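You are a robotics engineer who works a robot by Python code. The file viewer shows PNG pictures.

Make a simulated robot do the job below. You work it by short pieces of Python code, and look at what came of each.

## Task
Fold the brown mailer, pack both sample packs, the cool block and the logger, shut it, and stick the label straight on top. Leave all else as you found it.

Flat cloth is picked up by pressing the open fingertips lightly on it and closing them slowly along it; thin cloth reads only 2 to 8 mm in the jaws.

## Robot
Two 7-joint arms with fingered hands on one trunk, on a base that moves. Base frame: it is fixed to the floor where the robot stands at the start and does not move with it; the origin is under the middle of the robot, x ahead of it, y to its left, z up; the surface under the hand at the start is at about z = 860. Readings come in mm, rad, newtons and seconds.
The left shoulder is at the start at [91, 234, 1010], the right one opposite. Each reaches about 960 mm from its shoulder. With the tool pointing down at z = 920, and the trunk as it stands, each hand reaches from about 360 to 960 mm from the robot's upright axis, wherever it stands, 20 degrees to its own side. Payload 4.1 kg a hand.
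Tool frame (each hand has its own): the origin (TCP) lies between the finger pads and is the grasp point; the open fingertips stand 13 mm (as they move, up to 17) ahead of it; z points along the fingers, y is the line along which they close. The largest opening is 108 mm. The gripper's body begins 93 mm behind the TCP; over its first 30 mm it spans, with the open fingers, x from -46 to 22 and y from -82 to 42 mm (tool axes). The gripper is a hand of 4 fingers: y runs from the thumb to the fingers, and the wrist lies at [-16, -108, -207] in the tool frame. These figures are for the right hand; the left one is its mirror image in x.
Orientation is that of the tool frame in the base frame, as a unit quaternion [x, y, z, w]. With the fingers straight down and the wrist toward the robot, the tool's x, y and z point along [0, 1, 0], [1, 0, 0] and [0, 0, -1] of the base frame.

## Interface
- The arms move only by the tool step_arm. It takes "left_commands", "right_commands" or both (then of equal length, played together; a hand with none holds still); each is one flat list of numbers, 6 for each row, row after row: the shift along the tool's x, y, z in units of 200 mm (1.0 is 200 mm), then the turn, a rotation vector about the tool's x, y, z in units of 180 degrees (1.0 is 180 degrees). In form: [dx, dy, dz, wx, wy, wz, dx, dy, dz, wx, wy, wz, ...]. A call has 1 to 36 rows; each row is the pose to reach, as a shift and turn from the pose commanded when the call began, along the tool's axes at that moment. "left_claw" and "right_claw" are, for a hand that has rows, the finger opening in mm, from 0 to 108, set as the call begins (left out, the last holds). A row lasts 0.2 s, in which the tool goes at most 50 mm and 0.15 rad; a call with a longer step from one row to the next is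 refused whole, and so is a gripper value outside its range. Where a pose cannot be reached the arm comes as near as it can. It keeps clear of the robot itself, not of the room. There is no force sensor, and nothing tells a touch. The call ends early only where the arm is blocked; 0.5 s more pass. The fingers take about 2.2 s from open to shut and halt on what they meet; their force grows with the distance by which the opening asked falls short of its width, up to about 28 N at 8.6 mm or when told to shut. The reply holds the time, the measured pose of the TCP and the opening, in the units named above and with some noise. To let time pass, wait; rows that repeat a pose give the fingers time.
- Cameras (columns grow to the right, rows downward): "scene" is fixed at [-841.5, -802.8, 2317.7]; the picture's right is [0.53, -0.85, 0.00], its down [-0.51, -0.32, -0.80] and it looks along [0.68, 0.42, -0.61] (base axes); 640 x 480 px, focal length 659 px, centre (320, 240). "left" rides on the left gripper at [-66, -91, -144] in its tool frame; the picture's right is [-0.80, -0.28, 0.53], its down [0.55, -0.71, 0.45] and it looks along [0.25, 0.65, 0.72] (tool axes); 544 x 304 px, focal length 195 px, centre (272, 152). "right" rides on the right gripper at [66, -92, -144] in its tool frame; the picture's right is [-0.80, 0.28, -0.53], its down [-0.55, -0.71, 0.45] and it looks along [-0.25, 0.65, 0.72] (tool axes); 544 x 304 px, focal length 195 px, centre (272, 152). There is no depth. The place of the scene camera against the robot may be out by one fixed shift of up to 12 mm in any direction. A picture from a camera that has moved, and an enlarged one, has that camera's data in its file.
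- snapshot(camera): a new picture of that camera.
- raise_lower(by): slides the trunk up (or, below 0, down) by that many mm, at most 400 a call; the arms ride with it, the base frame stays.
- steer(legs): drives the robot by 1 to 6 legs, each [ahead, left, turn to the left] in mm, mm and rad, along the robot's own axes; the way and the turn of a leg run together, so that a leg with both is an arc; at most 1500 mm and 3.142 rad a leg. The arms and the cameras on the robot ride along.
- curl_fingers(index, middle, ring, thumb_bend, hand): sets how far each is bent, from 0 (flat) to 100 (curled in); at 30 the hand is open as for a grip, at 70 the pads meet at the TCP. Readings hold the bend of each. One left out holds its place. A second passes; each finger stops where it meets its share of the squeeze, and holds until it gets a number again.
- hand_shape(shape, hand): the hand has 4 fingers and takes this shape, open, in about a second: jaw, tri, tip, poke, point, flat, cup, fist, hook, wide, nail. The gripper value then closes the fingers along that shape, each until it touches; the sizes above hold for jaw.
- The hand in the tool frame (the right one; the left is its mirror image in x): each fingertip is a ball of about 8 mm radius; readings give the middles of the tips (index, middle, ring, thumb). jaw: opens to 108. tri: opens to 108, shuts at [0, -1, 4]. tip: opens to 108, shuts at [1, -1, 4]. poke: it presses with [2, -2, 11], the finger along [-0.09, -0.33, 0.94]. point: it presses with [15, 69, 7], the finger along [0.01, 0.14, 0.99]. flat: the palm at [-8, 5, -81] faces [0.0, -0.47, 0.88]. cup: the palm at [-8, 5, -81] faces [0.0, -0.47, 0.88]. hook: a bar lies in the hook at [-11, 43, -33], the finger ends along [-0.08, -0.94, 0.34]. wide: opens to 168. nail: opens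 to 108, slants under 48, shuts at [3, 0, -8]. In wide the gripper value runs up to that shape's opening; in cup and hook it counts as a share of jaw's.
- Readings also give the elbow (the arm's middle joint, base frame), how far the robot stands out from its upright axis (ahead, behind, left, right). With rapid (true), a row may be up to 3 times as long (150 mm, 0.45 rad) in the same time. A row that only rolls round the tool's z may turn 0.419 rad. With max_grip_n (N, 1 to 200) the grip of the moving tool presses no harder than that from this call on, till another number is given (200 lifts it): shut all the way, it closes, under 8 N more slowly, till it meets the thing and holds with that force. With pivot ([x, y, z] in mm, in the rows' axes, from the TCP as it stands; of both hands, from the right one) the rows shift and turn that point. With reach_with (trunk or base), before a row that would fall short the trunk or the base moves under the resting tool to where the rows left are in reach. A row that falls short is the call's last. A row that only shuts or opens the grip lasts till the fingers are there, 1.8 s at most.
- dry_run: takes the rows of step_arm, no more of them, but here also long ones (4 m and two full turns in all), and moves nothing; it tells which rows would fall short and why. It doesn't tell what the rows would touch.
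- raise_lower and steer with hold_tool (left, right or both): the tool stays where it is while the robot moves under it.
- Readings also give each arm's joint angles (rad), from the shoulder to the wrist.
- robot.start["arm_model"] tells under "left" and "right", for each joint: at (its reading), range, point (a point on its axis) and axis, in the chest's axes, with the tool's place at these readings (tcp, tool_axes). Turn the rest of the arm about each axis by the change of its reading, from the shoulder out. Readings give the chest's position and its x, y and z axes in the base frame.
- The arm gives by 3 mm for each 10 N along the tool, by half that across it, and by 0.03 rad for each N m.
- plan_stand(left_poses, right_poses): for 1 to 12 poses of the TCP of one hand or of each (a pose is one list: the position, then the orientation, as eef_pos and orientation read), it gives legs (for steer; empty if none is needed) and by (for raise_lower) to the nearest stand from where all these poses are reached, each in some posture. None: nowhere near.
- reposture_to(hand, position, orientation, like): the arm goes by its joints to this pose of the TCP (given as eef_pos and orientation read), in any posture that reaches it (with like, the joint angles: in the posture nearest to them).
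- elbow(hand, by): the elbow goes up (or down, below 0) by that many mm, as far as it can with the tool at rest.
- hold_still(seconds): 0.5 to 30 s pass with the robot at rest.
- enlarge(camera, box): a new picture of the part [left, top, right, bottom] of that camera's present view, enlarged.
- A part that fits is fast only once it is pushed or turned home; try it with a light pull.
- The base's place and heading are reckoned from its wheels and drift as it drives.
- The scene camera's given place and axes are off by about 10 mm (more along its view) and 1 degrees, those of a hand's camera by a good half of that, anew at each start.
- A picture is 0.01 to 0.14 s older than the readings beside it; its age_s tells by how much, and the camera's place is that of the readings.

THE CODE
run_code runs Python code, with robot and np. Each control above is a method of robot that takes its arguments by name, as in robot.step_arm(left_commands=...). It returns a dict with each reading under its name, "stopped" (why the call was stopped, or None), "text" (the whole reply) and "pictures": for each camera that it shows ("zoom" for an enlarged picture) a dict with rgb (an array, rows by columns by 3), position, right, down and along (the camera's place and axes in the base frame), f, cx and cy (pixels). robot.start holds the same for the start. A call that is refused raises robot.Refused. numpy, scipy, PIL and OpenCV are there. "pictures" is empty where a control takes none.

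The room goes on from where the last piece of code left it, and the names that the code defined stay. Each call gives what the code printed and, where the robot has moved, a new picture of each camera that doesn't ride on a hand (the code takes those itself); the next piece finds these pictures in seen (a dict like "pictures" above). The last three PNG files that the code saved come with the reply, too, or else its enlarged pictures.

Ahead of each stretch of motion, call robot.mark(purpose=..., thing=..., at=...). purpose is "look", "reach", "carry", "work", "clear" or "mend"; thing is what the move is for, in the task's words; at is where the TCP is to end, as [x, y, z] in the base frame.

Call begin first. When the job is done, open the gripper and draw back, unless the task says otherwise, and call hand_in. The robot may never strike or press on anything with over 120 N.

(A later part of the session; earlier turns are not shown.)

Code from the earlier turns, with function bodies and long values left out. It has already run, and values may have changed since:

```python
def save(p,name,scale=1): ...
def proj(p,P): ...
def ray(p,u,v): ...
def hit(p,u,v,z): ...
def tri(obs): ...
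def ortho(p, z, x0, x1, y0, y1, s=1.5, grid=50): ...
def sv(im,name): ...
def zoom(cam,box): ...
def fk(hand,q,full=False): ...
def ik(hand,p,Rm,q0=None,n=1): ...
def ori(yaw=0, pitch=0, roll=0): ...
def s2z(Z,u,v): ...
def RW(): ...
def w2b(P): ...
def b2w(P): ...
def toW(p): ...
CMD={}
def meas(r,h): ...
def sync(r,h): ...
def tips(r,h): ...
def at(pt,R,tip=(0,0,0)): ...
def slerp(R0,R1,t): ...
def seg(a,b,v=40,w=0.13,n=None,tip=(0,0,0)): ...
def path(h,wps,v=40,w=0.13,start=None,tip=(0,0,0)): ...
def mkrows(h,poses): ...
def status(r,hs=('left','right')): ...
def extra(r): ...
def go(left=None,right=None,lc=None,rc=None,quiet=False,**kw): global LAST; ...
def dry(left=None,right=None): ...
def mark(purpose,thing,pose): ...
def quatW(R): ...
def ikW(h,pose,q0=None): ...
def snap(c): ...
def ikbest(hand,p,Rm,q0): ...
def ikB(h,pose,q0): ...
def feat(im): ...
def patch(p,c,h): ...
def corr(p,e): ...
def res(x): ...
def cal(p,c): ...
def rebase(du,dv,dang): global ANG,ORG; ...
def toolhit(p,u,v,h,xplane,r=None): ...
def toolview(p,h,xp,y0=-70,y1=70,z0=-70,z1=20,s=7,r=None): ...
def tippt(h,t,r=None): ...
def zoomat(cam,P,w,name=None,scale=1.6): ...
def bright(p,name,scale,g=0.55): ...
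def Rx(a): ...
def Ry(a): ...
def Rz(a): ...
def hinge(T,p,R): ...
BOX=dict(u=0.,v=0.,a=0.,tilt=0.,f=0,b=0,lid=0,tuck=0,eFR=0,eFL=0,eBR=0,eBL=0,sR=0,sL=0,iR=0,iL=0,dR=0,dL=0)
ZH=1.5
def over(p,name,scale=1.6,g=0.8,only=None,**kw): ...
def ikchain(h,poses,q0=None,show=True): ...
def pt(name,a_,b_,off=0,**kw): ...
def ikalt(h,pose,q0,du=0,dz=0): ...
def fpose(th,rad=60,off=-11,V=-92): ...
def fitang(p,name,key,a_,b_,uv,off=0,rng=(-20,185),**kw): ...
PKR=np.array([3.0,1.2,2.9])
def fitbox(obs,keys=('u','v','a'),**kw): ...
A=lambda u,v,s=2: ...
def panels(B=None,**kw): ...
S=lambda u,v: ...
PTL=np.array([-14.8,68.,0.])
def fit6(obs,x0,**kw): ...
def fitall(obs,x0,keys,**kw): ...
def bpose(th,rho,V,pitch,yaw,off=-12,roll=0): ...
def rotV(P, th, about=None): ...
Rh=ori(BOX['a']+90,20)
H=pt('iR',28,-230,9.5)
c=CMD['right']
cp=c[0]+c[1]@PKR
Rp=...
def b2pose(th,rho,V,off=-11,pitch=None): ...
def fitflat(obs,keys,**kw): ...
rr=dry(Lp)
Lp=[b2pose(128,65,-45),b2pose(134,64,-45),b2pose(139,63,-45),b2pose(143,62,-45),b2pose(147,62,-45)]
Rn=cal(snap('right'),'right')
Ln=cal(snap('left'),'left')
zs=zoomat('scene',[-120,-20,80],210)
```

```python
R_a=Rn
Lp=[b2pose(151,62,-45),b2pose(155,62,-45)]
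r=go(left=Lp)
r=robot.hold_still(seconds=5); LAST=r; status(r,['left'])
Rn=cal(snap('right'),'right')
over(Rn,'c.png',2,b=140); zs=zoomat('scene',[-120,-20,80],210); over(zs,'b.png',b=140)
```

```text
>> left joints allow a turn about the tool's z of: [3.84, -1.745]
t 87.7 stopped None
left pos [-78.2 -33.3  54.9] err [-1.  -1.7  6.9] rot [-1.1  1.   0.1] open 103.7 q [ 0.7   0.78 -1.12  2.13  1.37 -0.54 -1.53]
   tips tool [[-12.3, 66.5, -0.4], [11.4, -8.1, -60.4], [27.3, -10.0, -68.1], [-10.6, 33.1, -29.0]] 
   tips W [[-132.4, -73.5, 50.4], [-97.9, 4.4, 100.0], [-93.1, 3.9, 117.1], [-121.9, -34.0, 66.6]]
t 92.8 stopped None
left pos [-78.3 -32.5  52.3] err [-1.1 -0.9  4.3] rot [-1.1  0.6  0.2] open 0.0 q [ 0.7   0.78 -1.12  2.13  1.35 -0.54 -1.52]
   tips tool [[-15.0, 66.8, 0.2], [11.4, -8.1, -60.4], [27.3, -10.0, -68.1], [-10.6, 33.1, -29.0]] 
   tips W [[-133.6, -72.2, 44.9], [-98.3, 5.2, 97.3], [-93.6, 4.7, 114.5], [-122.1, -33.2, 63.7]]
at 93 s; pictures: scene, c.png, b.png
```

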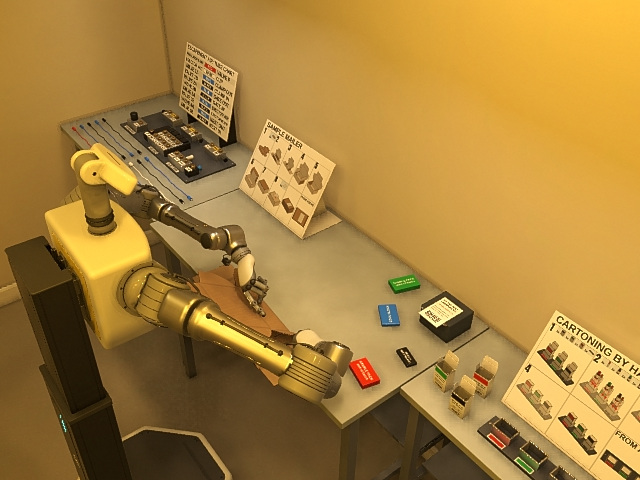

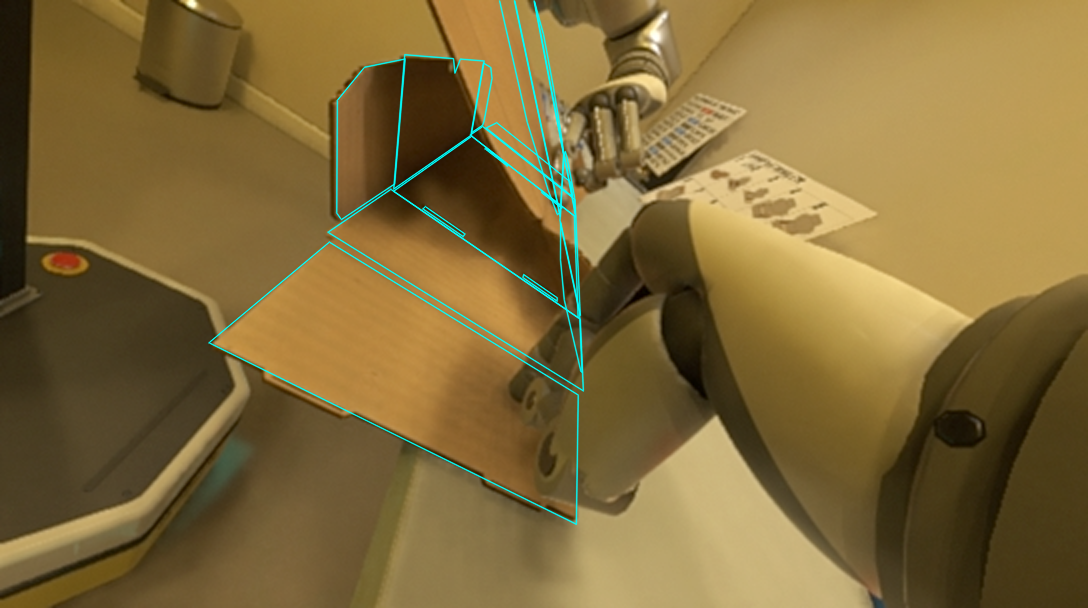

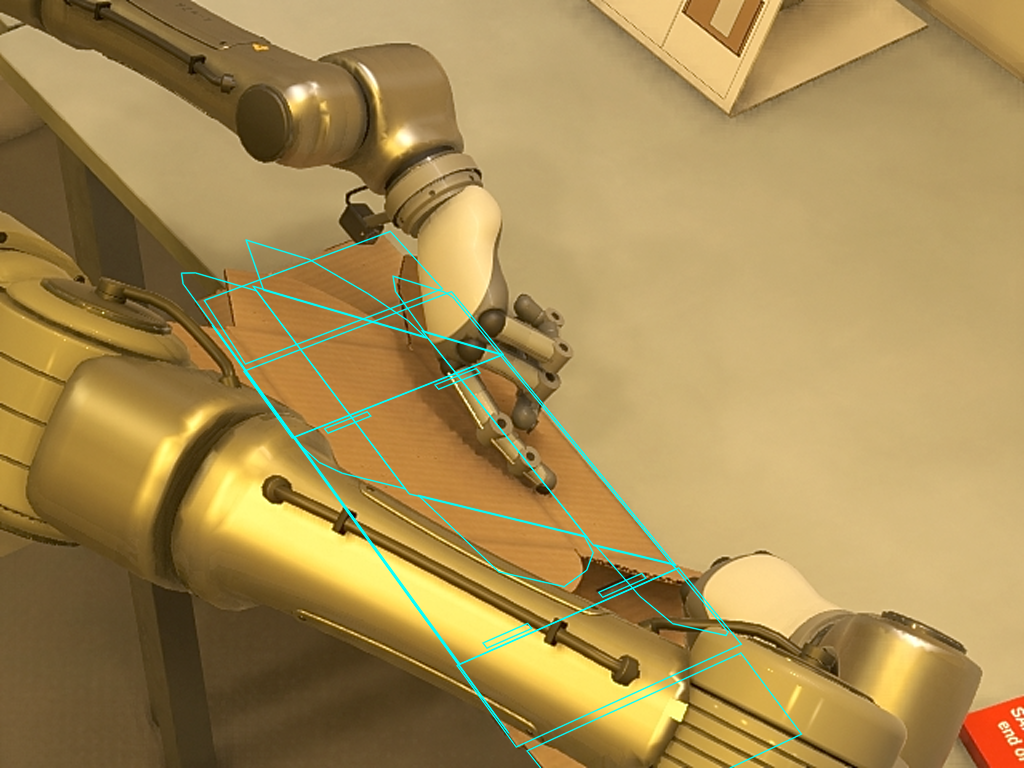

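```python
Ln=cal(snap('left'),'left'); over(Ln,'a.png',2,b=152)
print(fitang(zs,'dL','b',271,172,S(226,270)),fitang(zs,'lid','b',301,107,S(228,325)))
Lp=[b2pose(th,64,-45) for th in (147,139,131,123,115,107,99,91,84)]+[b2pose(77,66,-45,-13),b2pose(70,68,-40,-17),b2pose(66,68,-30,-20)]
mark('clear','brown mailer',Lp[-1]); r=go(left=Lp)
Rn=cal(snap('right'),'right'); BOX.update(b=78)
over(Rn,'c.png',2); zs=zoomat('scene',[-90,-20,80],210); over(zs,'b.png')
```

```text
(np.float64(147.5), np.float64(1.2)) (np.float64(148.0), np.float64(1.2))
>> left joints allow a turn about the tool's z of: [1.745, -1.92]
t 96.2 stopped None
left pos [  4.3 -22.6  21.2] err [-1.1 -0.4  1. ] rot [-0.3  0.2 -0.1] open 104.1 q [ 0.98  0.46 -0.97  1.12  2.27 -1.28 -1.55]
   tips tool [[-15.1, 68.8, -0.8], [11.4, -8.1, -60.4], [27.3, -10.0, -68.1], [-10.6, 33.1, -29.0]] 
   tips W [[-35.9, -66.7, 58.6], [32.6, 6.7, 68.0], [49.3, 4.4, 73.4], [-10.9, -28.8, 63.4]]
at 96 s; pictures: scene, a.png, c.png, b.png
```

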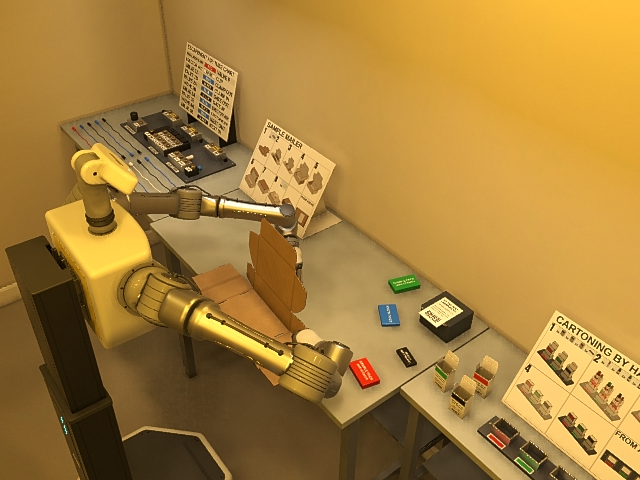

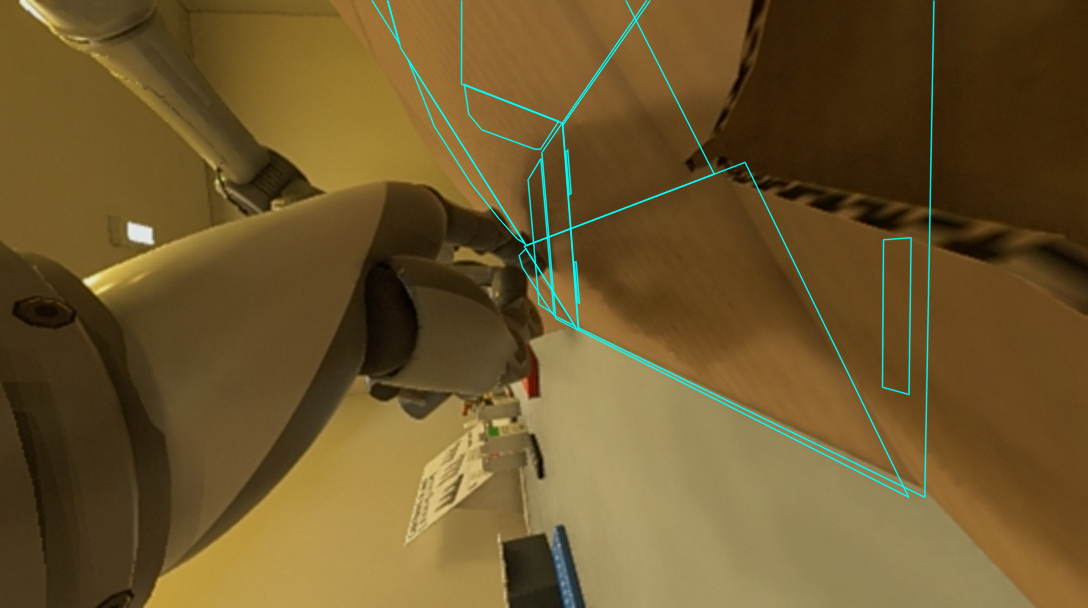

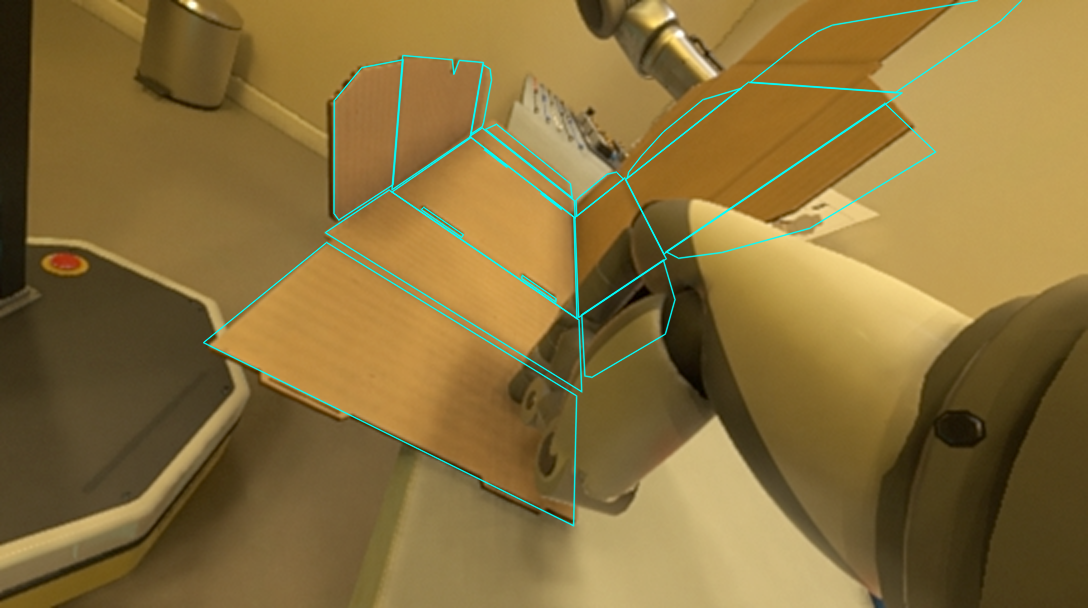

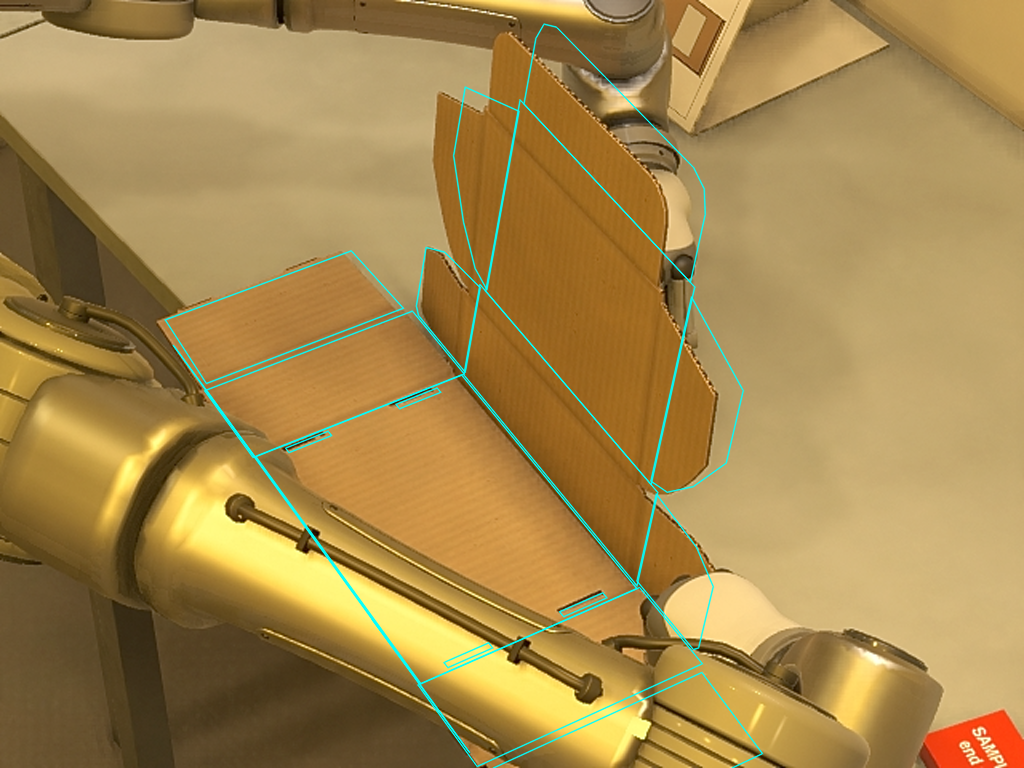

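```python
fitflat([(zs,'base',40.5,111,S(412,397)),(zs,'base',-40.5,111,S(304,439)),(zs,'base',40.5,-111,S(580,602)),(zs,'iL',-71,272,S(157,322)),(zs,'iL',71,272,S(347,252)),(Rn,'iR',-71,-272,A(209,343)),(zs,'dL',271,172,S(439,92)),(zs,'dR',271,-172,S(717,393)),(zs,'lid',301,-107,S(662,287)),(zs,'b',151,-107,S(645,487)),(zs,'eBL',133,186.5,S(425,248))],['b','lid','eBL'])
def epose(name,g,d,rho,yaw,pitch,off=-11,tip=None,**kw):
    s=1 if name[2]=='L' else -1; su=1 if name[1]=='B' else -1
    X=pt(name,su*(76+rho),s*(114+d),off,**{name:g},**kw)
    return at(X,ori(BOX['a']+yaw,pitch),PTL if tip is None else tip)
G=[-10,5,20,35,50,65,80,95,110,125,140,152,162,168]
def yawB(g): return np.interp(g,[-10,40,100,160],[-98,-90,-62,-30])
def pitB(g): return np.interp(g,[-10,60,160],[30,28,10])
Lp0=path('left',[epose('eBL',-10,-40,50,-108,31,off=-30),epose('eBL',-10,54,46,-98,30,off=-24)],v=32,tip=PTL)
Lp1=[epose('eBL',g,54,46,yawB(g),pitB(g)) for g in G]
Lp1=path('left',Lp1,start=Lp0[-1],v=45,tip=PTL)
print(len(Lp0),len(Lp1)); rr=dry(Lp0+Lp1); ikchain('left',(Lp0+Lp1)[::4]);
```

```text
{'u': np.float64(-155.5), 'v': np.float64(-23.7), 'a': np.float64(-5.0), 'b': np.float64(79.3), 'lid': np.float64(4.8), 'eBL': np.float64(-5.1)} res [0.8 1.4 0.6 1.6 2.5 0.8 1.2 1.3 3.4 1.8 0.9]
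8 19
dry: every row is in reach
left fingertips at the last pose, as now bent (base frame): [[393.0, 190.0, 912.0], [365.0, 275.0, 959.0], [377.0, 287.0, 965.0], [374.0, 224.0, 935.0]]
   [ 3.  4. 18.] e0 margin 0.58 j5 [ 0.96  0.51 -0.97  1.15  2.28 -1.28 -1.55]
   [ -3. 108.  11.] e0 margin 0.55 j5 [ 0.85  0.72 -0.93  1.29  2.32 -1.26 -1.57]
   [ -8. 186.  10.] e0 margin 0.50 j5 [ 0.76  0.88 -0.89  1.38  2.36 -1.21 -1.58]
   [-75. 189.  22.] e0 margin 0.53 j5 [ 0.61  1.13 -0.93  1.84  2.33 -0.77 -1.41]
   [-116.  165.   31.] e0 margin 0.27 j4 [ 0.17  0.99 -0.57  2.25  1.37 -0.7  -0.55]
   [-136.  136.   37.] e0 margin 0.25 j4 [ 0.7   1.23 -1.54  2.26 -0.23 -0.37  1.23]
   [-142.   97.   41.] e0 margin 0.16 j4 [ 1.31  0.97 -2.23  2.35 -0.38 -0.97  1.96]
at 96 s; pictures: scene
```

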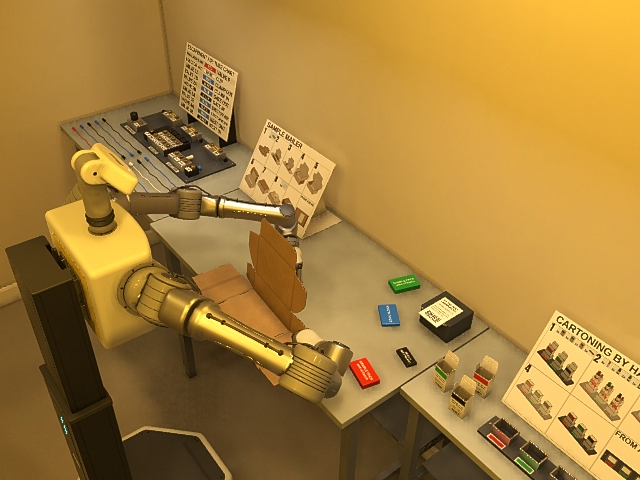

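```python
Rh=ori(BOX['a']+55,10); H=pt('base',14,-25,9.5)
c=CMD['right']; cp=c[0]+c[1]@PKR
Rp=path('right',[at(cp+[0,0,16],c[1],PKR)+(8,),at(cp+[-3,20,45],ori(80,17),PKR),at(H+[0,0,30],Rh,PKR)],v=30,tip=PKR)
mark('reach','brown mailer',Lp0[-1]); r=go(left=Lp0,right=Rp)
r=robot.steer(legs=[[-110,0,0]],hold_tool='both'); LAST=r; extra(r); status(r); print(r['robot x, y, heading'],b2w(r['left_elbow']),b2w(r['right_elbow']))
Rn=cal(snap('right'),'right'); Ln=cal(snap('left'),'left')
over(Ln,'a.png',2); zs=zoomat('scene',[-120,-20,60],210); over(zs,'b.png'); over(Rn,'c.png',2)
```

```text
>> left joints allow a turn about the tool's z of: [1.92, -1.047]
>> right joints allow a turn about the tool's z of: [1.222, -3.665]
t 99.6 stopped None
left pos [  3.4 180.5   7.1] err [-0.7 -1.7 -0.3] rot [-0.4  0.1  0. ] open 104.1 q [ 0.77  0.87 -0.89  1.35  2.36 -1.22 -1.59]
   tips tool [[-15.1, 68.8, -0.8], [11.4, -8.1, -60.4], [27.3, -10.0, -68.1], [-10.6, 33.1, -29.0]] 
   tips W [[-24.6, 126.5, 42.7], [23.0, 214.5, 55.1], [39.7, 216.4, 60.7], [-10.1, 169.4, 48.9]]
right pos [-141.3  -52.5   44.6] err [1.2 0.5 1. ] rot [-0.   0.2 -0.1] open 0.0 q [ 0.96  1.01 -1.72  2.37 -0.03 -0.81  1.29]
   tips tool [[2.2, 1.5, 3.7], [-9.8, -4.4, -49.5], [-26.2, -6.9, -60.0], [6.2, -3.4, -44.6]] 
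   tips W [[-141.7, -49.5, 41.2], [-142.0, -68.7, 92.6], [-132.2, -82.5, 102.5], [-153.1, -57.0, 88.0]]
>> cut short: leg 1
t 102.4 stopped None
left pos [  1.6 180.1   6.3] err [-2.4 -2.1 -1.1] rot [-0.4  0.1  0.1] open 104.1 q [ 1.    0.57 -0.83  0.66  2.28 -1.53 -1.77]
   tips tool [[-15.1, 68.8, -0.8], [11.4, -8.1, -60.4], [27.3, -10.0, -68.1], [-10.6, 33.1, -29.0]] 
   tips W [[-26.3, 126.0, 41.9], [21.2, 214.2, 54.3], [37.9, 216.0, 59.9], [-11.8, 169.0, 48.1]]
right pos [-141.2  -52.8   43.4] err [ 1.3  0.2 -0.2] rot [-0.   0.2  0. ] open 0.0 q [ 1.08  0.98 -1.7   2.14  0.16 -0.6   1.23]
   tips tool [[2.2, 1.5, 3.7], [-9.8, -4.4, -49.5], [-26.2, -6.9, -60.0], [6.2, -3.4, -44.6]] 
   tips W [[-141.6, -49.8, 40.0], [-141.9, -69.0, 91.4], [-132.1, -82.8, 101.3], [-153.0, -57.3, 86.8]]
[-167.8, 373.4, -0.361] [-258.10219579  379.18560634  271.9       ] [-320.93405303 -475.30774513  346.2       ]
at 102 s; pictures: scene, a.png, b.png, c.png
```

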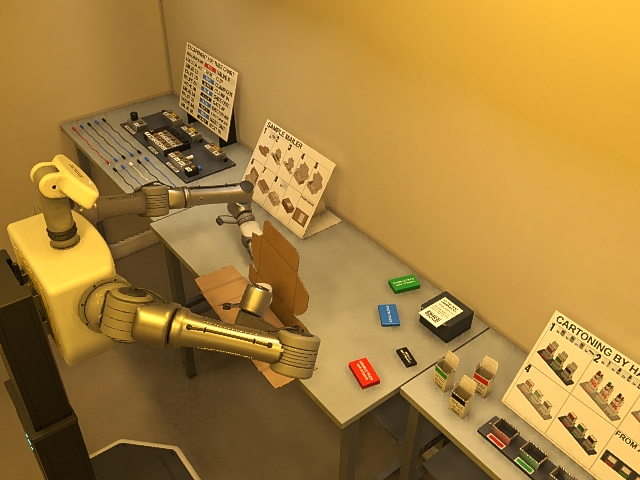

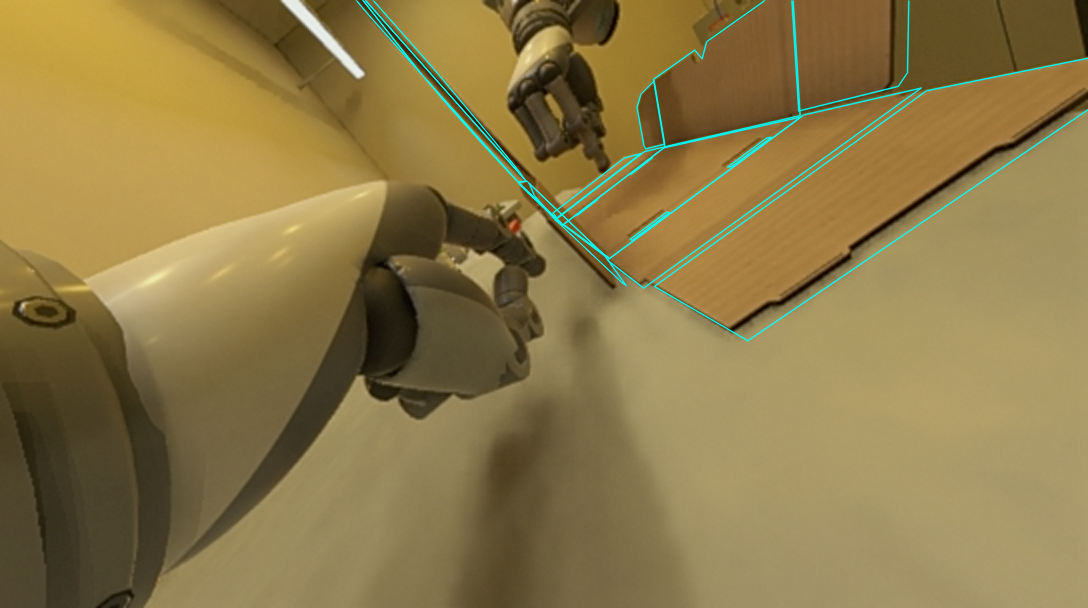

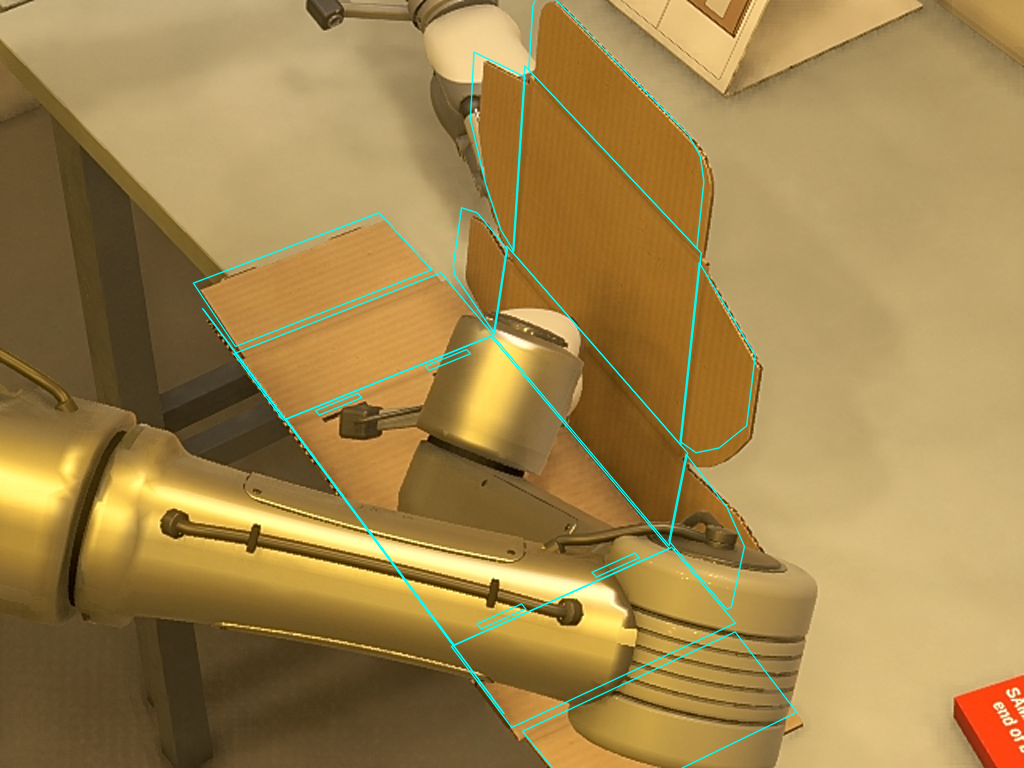

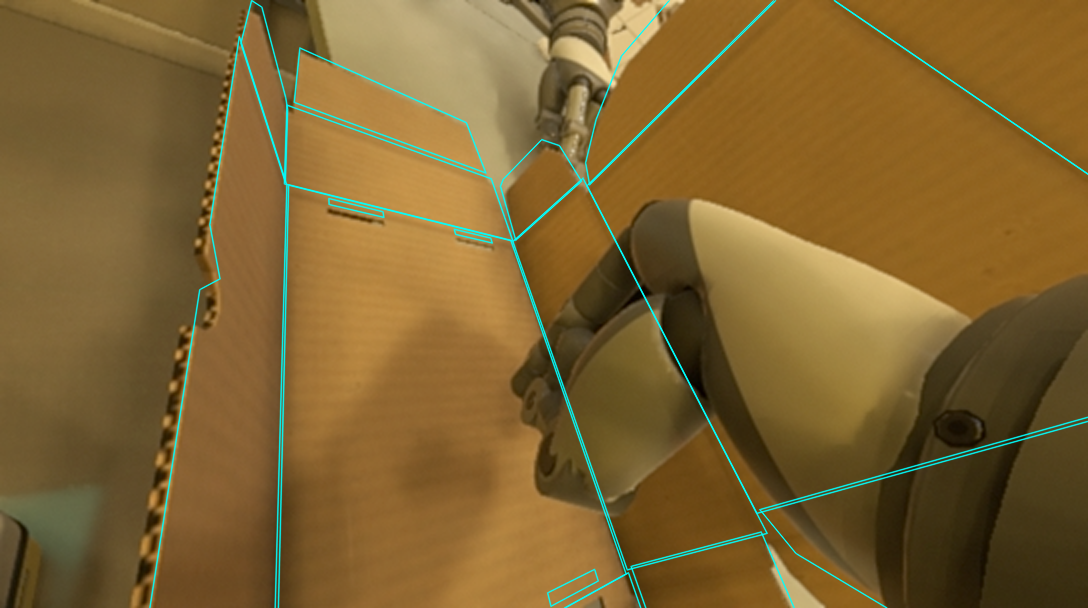

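```python
fitflat([(Rn,'base',40.5,111,A(476,244)),(Rn,'base',-40.5,111,A(356,217)),(Ln,'base',40.5,111,A(646,224)),(Ln,'base',-40.5,111,A(743,152)),(Ln,'iL',71,272,A(729,327)),(Rn,'f',-151,-11.5,A(185,328)),(Rn,'f',-151,11.5,A(200,252)),(Rn,'b',151,115,A(582,187)),(Rn,'eBL',133,186.5,A(545,147))],['b','f','eBL'],lid=3)
over(zs,'a.png')
H=pt('base',14,-25,9.5); Rh=ori(BOX['a']+55,10)
Rp=path('right',[at(H+[0,0,6],Rh,PKR),at(H+[0,0,-10],Rh,PKR)+(5,)],v=14,tip=PKR)
mark('reach','brown mailer',Rp[-1]); go(left=path('left',[epose('eBL',-8,54,46,-97,30,off=-16)],v=4,tip=PTL),right=Rp,quiet=True)
Lp1=path('left',[epose('eBL',g,54,46,yawB(g),pitB(g)) for g in G[1:]],v=45,tip=PTL)
rr=dry(Lp1)
if 'every row' in rr['text']:
    mark('work','brown mailer',Lp1[-1]); r=go(left=Lp1); status(r,['right'])
    Rn=cal(snap('right'),'right'); Ln=cal(snap('left'),'left')
    over(Ln,'b.png',2,eBL=160); over(Rn,'c.png',2,eBL=160)
```

```text
{'u': np.float64(-157.6), 'v': np.float64(-33.5), 'a': np.float64(-5.1), 'b': np.float64(81.0), 'f': np.float64(67.8), 'eBL': np.float64(-8.3)} res [0.3 0.5 2.1 2.  1.  0.8 0.8 1.8 0.1]
>> left joints allow a turn about the tool's z of: [0.349, -1.92]
>> right joints allow a turn about the tool's z of: [1.745, -5.411]
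dry: every row is in reach
left fingertips at the last pose, as now bent (base frame): [[385.0, 181.0, 912.0], [357.0, 267.0, 958.0], [368.0, 278.0, 965.0], [366.0, 215.0, 934.0]]
>> left joints allow a turn about the tool's z of: [5.236, -1.396]
t 109.1 stopped None
left pos [-141.6   72.2   40.3] err [-3.7 -3.   0.6] rot [-0.7  0.1  0.2] open 0.0 q [ 0.34  0.53 -0.78  2.2   0.26 -1.24  0.53]
   tips tool [[-15.1, 68.8, -0.8], [11.4, -8.1, -60.4], [27.3, -10.0, -68.1], [-10.6, 33.1, -29.0]] 
   tips W [[-94.8, 21.2, 53.5], [-150.1, 92.8, 98.2], [-143.6, 107.7, 105.2], [-125.0, 48.1, 74.9]]
t 109.1 stopped None
right pos [-145.6  -62.2   13.8] err [-0.9  0.6 10.2] rot [ 0.3 -0.   0.3] open 0.0 q [ 1.    0.97 -1.67  2.07  0.1  -0.54  1.22]
   tips tool [[3.3, -0.8, 2.5], [-9.8, -4.4, -49.5], [-26.2, -6.9, -60.0], [6.2, -3.4, -44.6]] 
   tips W [[-148.4, -60.4, 11.2], [-146.4, -78.7, 61.7], [-136.5, -92.5, 71.6], [-157.5, -67.0, 57.1]]
at 109 s; pictures: scene, a.png, b.png, c.png
```

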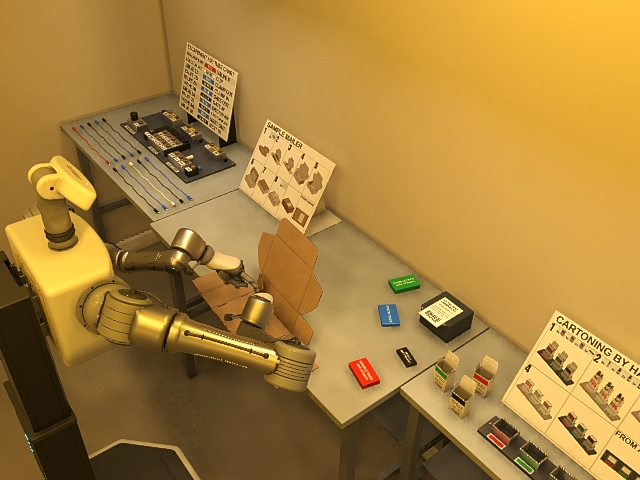

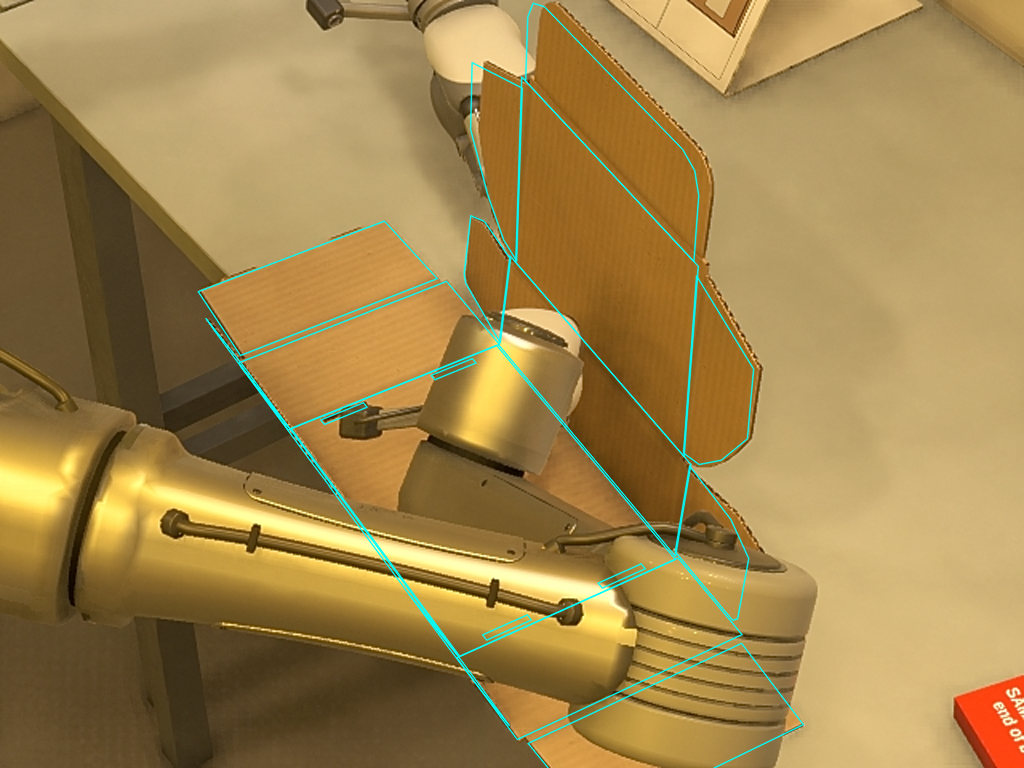

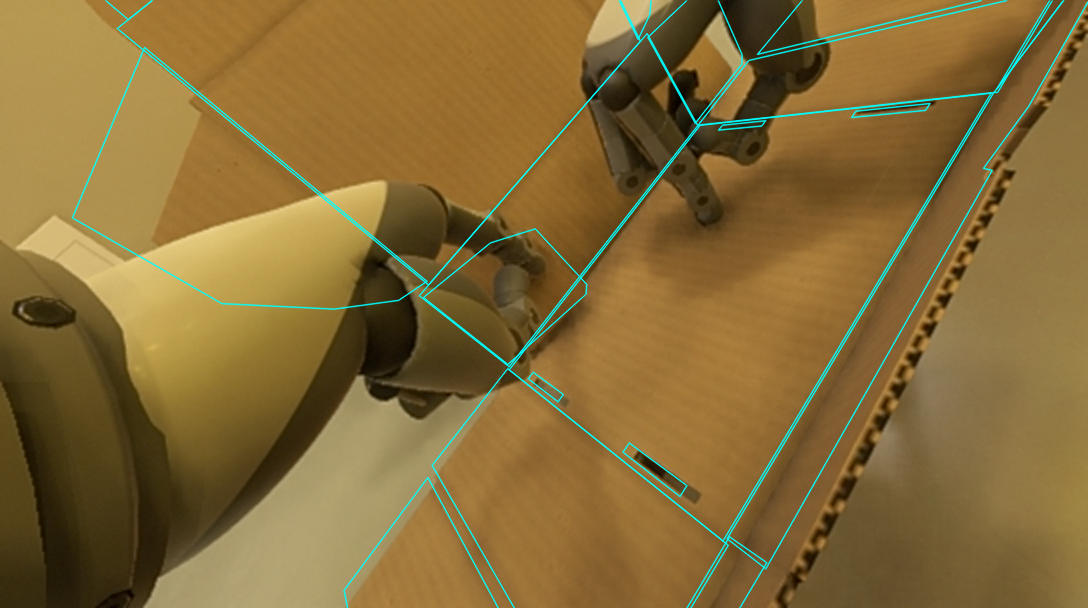

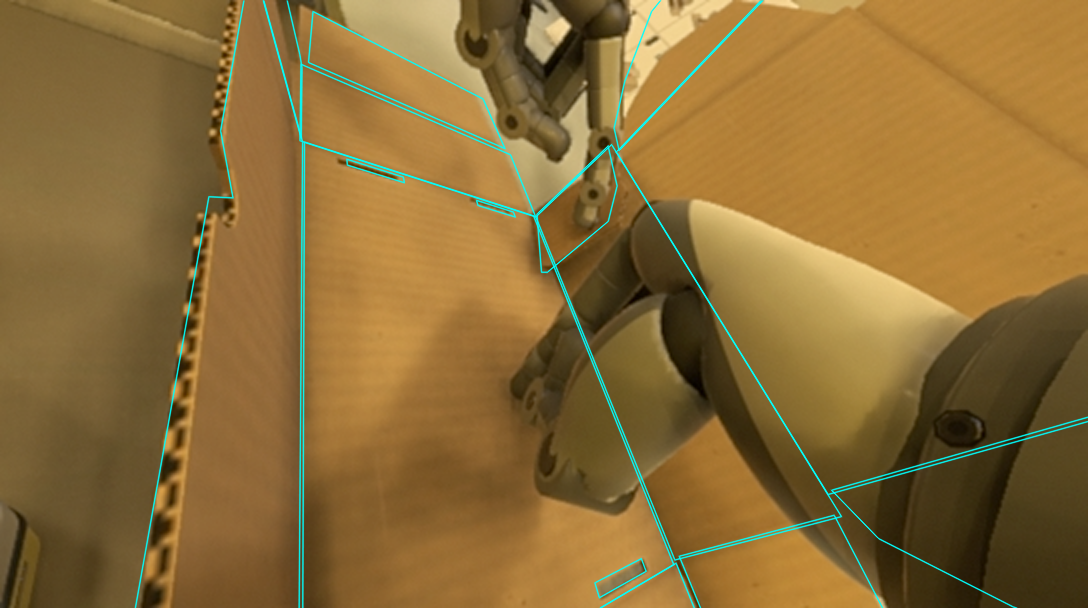

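```python
Lp=path('left',[epose('eBL',g,54,48,yawB(g),pitB(g)) for g in (150,130,110,92,75,58)],v=45,tip=PTL)
mark('clear','brown mailer',Lp[-1]); r=go(left=Lp)
Rn=cal(snap('right'),'right'); Ln=cal(snap('left'),'left'); BOX.update(eBL=82)
over(Ln,'b.png',2); over(Rn,'c.png',2); zs=zoomat('scene',[-120,60,60],130); over(zs,'a.png')
```

```text
>> left joints allow a turn about the tool's z of: [2.443, -0.524]
t 111.6 stopped None
left pos [-90.7 173.1  22.6] err [-2.6 -2.3 -1.5] rot [-0.7  0.   0.1] open 103.6 q [ 0.58  0.9  -0.68  1.64  2.09 -0.95 -1.24]
   tips tool [[-15.2, 66.5, -0.2], [11.4, -8.1, -60.4], [27.3, -10.0, -68.1], [-10.6, 33.1, -29.0]] 
   tips W [[-102.5, 114.2, 54.8], [-81.4, 209.9, 71.6], [-65.8, 216.2, 77.4], [-100.4, 157.5, 64.0]]
at 112 s; pictures: scene, b.png, c.png, a.png
```

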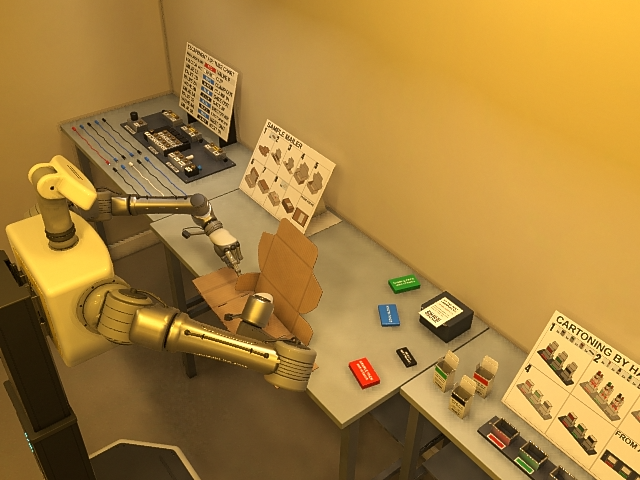

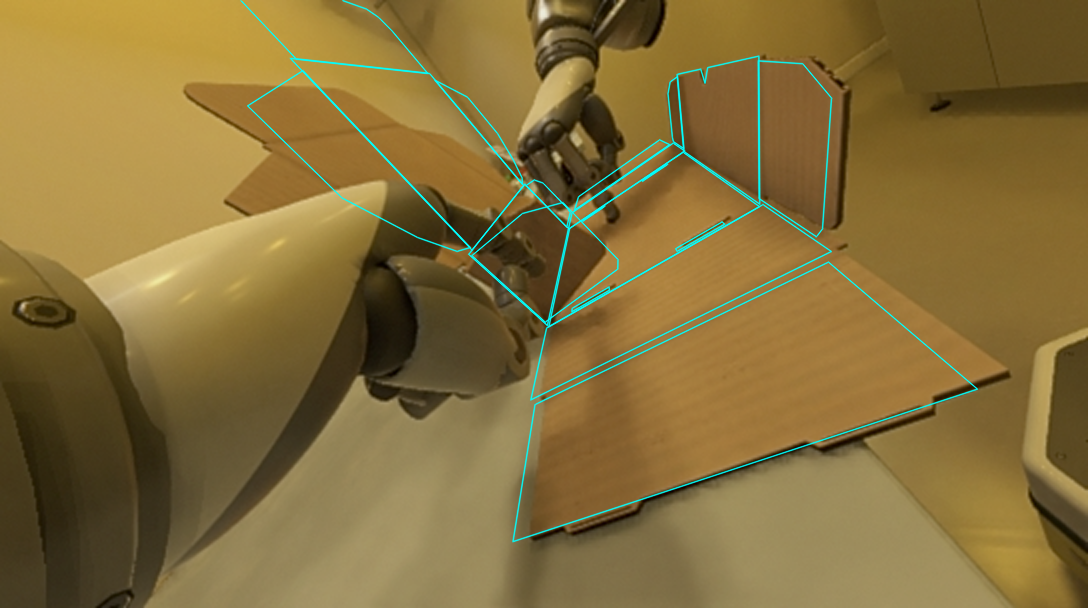

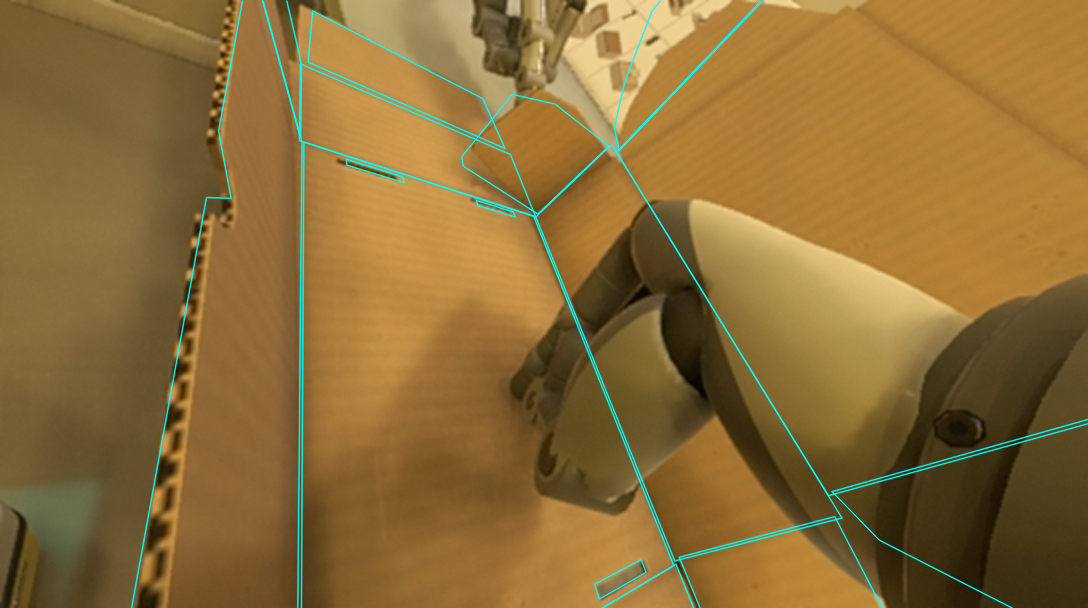

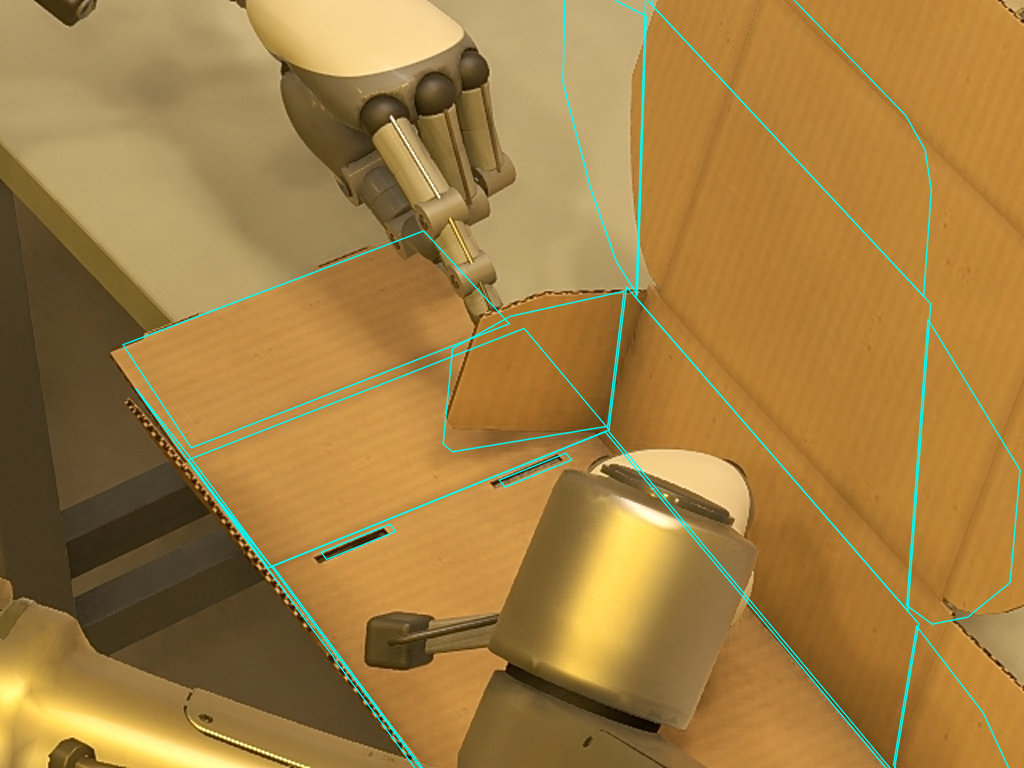

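```python
fitflat([(Rn,'base',40.5,111,A(490,207)),(Rn,'base',-40.5,111,A(370,169)),(Ln,'iL',71,272,A(529,535)),(Ln,'iL',-71,272,A(1009,371)),(Rn,'f',-151,-11.5,A(200,215)),(Rn,'f',-151,11.5,A(213,140)),(zs,'b',151,115,S(648,290)),(zs,'eBL',133,186.5,S(478,316)),(zs,'eBL',145,163,S(548,293)),(zs,'base',-40.5,111,S(352,545))],['b','f','eBL'],lid=3)
def bp(P,yaw,pitch,tip=None): return at(pt('base',P[0],P[1],P[2]-ZH),ori(BOX['a']+yaw,pitch),PTL if tip is None else tip)
ya=BOX['a']-90
Lp=path('left',[bp((85,158,50),-95,31),bp((120,135,49),-100,32),bpose(66,62,100,32,ya-13,off=-20)],v=25,tip=PTL)
Lp+=[bpose(th,62,100,33,ya-13,off=-11) for th in (72,80,87,93,93)]
Lq=[bpose(th,62,100,33,ya-13,off=-11) for th in (85,76)]+[bpose(72,62,112,32,ya-12,off=-17)]
Lq+=path('left',[bp((108,150,52),-97,31),bp((60,185,55),-92,30),bp((-70,212,55),-88,28),epose('eFL',-5,66,46,-88,28,off=-26)],start=Lq[-1],v=32,tip=PTL)
rr=dry(Lp+Lq)
if 'every row' in rr['text']:
    mark('work','brown mailer',Lp[-1]); go(left=Lp,quiet=True)
    mark('reach','brown mailer',Lq[-1]); r=go(left=Lq); status(r,['right'])
    Rn=cal(snap('right'),'right'); Ln=cal(snap('left'),'left'); BOX.update(b=80)
    over(Ln,'b.png',2); over(Rn,'c.png',2); zs=zoomat('scene',[-140,60,60],150); over(zs,'a.png')
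```

```text
{'u': np.float64(-160.0), 'v': np.float64(-35.0), 'a': np.float64(-4.0), 'b': np.float64(67.1), 'f': np.float64(67.8), 'eBL': np.float64(81.6)} res [1.4 0.7 1.1 2.1 1.  0.9 2.3 1.5 2.3 0.8]
dry: every row is in reach
left fingertips at the last pose, as now bent (base frame): [[259.0, 361.0, 892.0], [318.0, 440.0, 910.0], [335.0, 439.0, 915.0], [278.0, 400.0, 902.0]]
>> left joints allow a turn about the tool's z of: [1.571, -1.047]
>> left joints allow a turn about the tool's z of: [2.793, -0.524]
t 117.7 stopped None
left pos [-257.   208.5   -1.3] err [-2.8 -1.5 -2.2] rot [-0.6  0.1  0. ] open 103.6 q [ 0.26  1.14 -0.66  2.03  2.14 -0.83 -1.36]
   tips tool [[-14.1, 66.3, 0.5], [11.4, -8.1, -60.4], [27.3, -10.0, -68.1], [-10.6, 33.1, -29.0]] 
   tips W [[-273.0, 150.6, 30.1], [-244.3, 244.1, 47.8], [-228.2, 248.9, 53.6], [-268.1, 193.7, 40.0]]
t 117.7 stopped None
right pos [-145.1  -64.2   12.5] err [-0.4 -1.3  8.9] rot [ 0.2 -0.1  0.3] open 0.0 q [ 1.    0.97 -1.67  2.07  0.1  -0.55  1.22]
   tips tool [[3.4, 0.0, 3.5], [-9.8, -4.4, -49.5], [-26.2, -6.9, -60.0], [6.2, -3.4, -44.6]] 
   tips W [[-147.3, -61.5, 9.1], [-146.0, -80.6, 60.4], [-136.2, -94.4, 70.3], [-157.1, -68.9, 55.8]]
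at 118 s; pictures: scene, b.png, c.png, a.png
```

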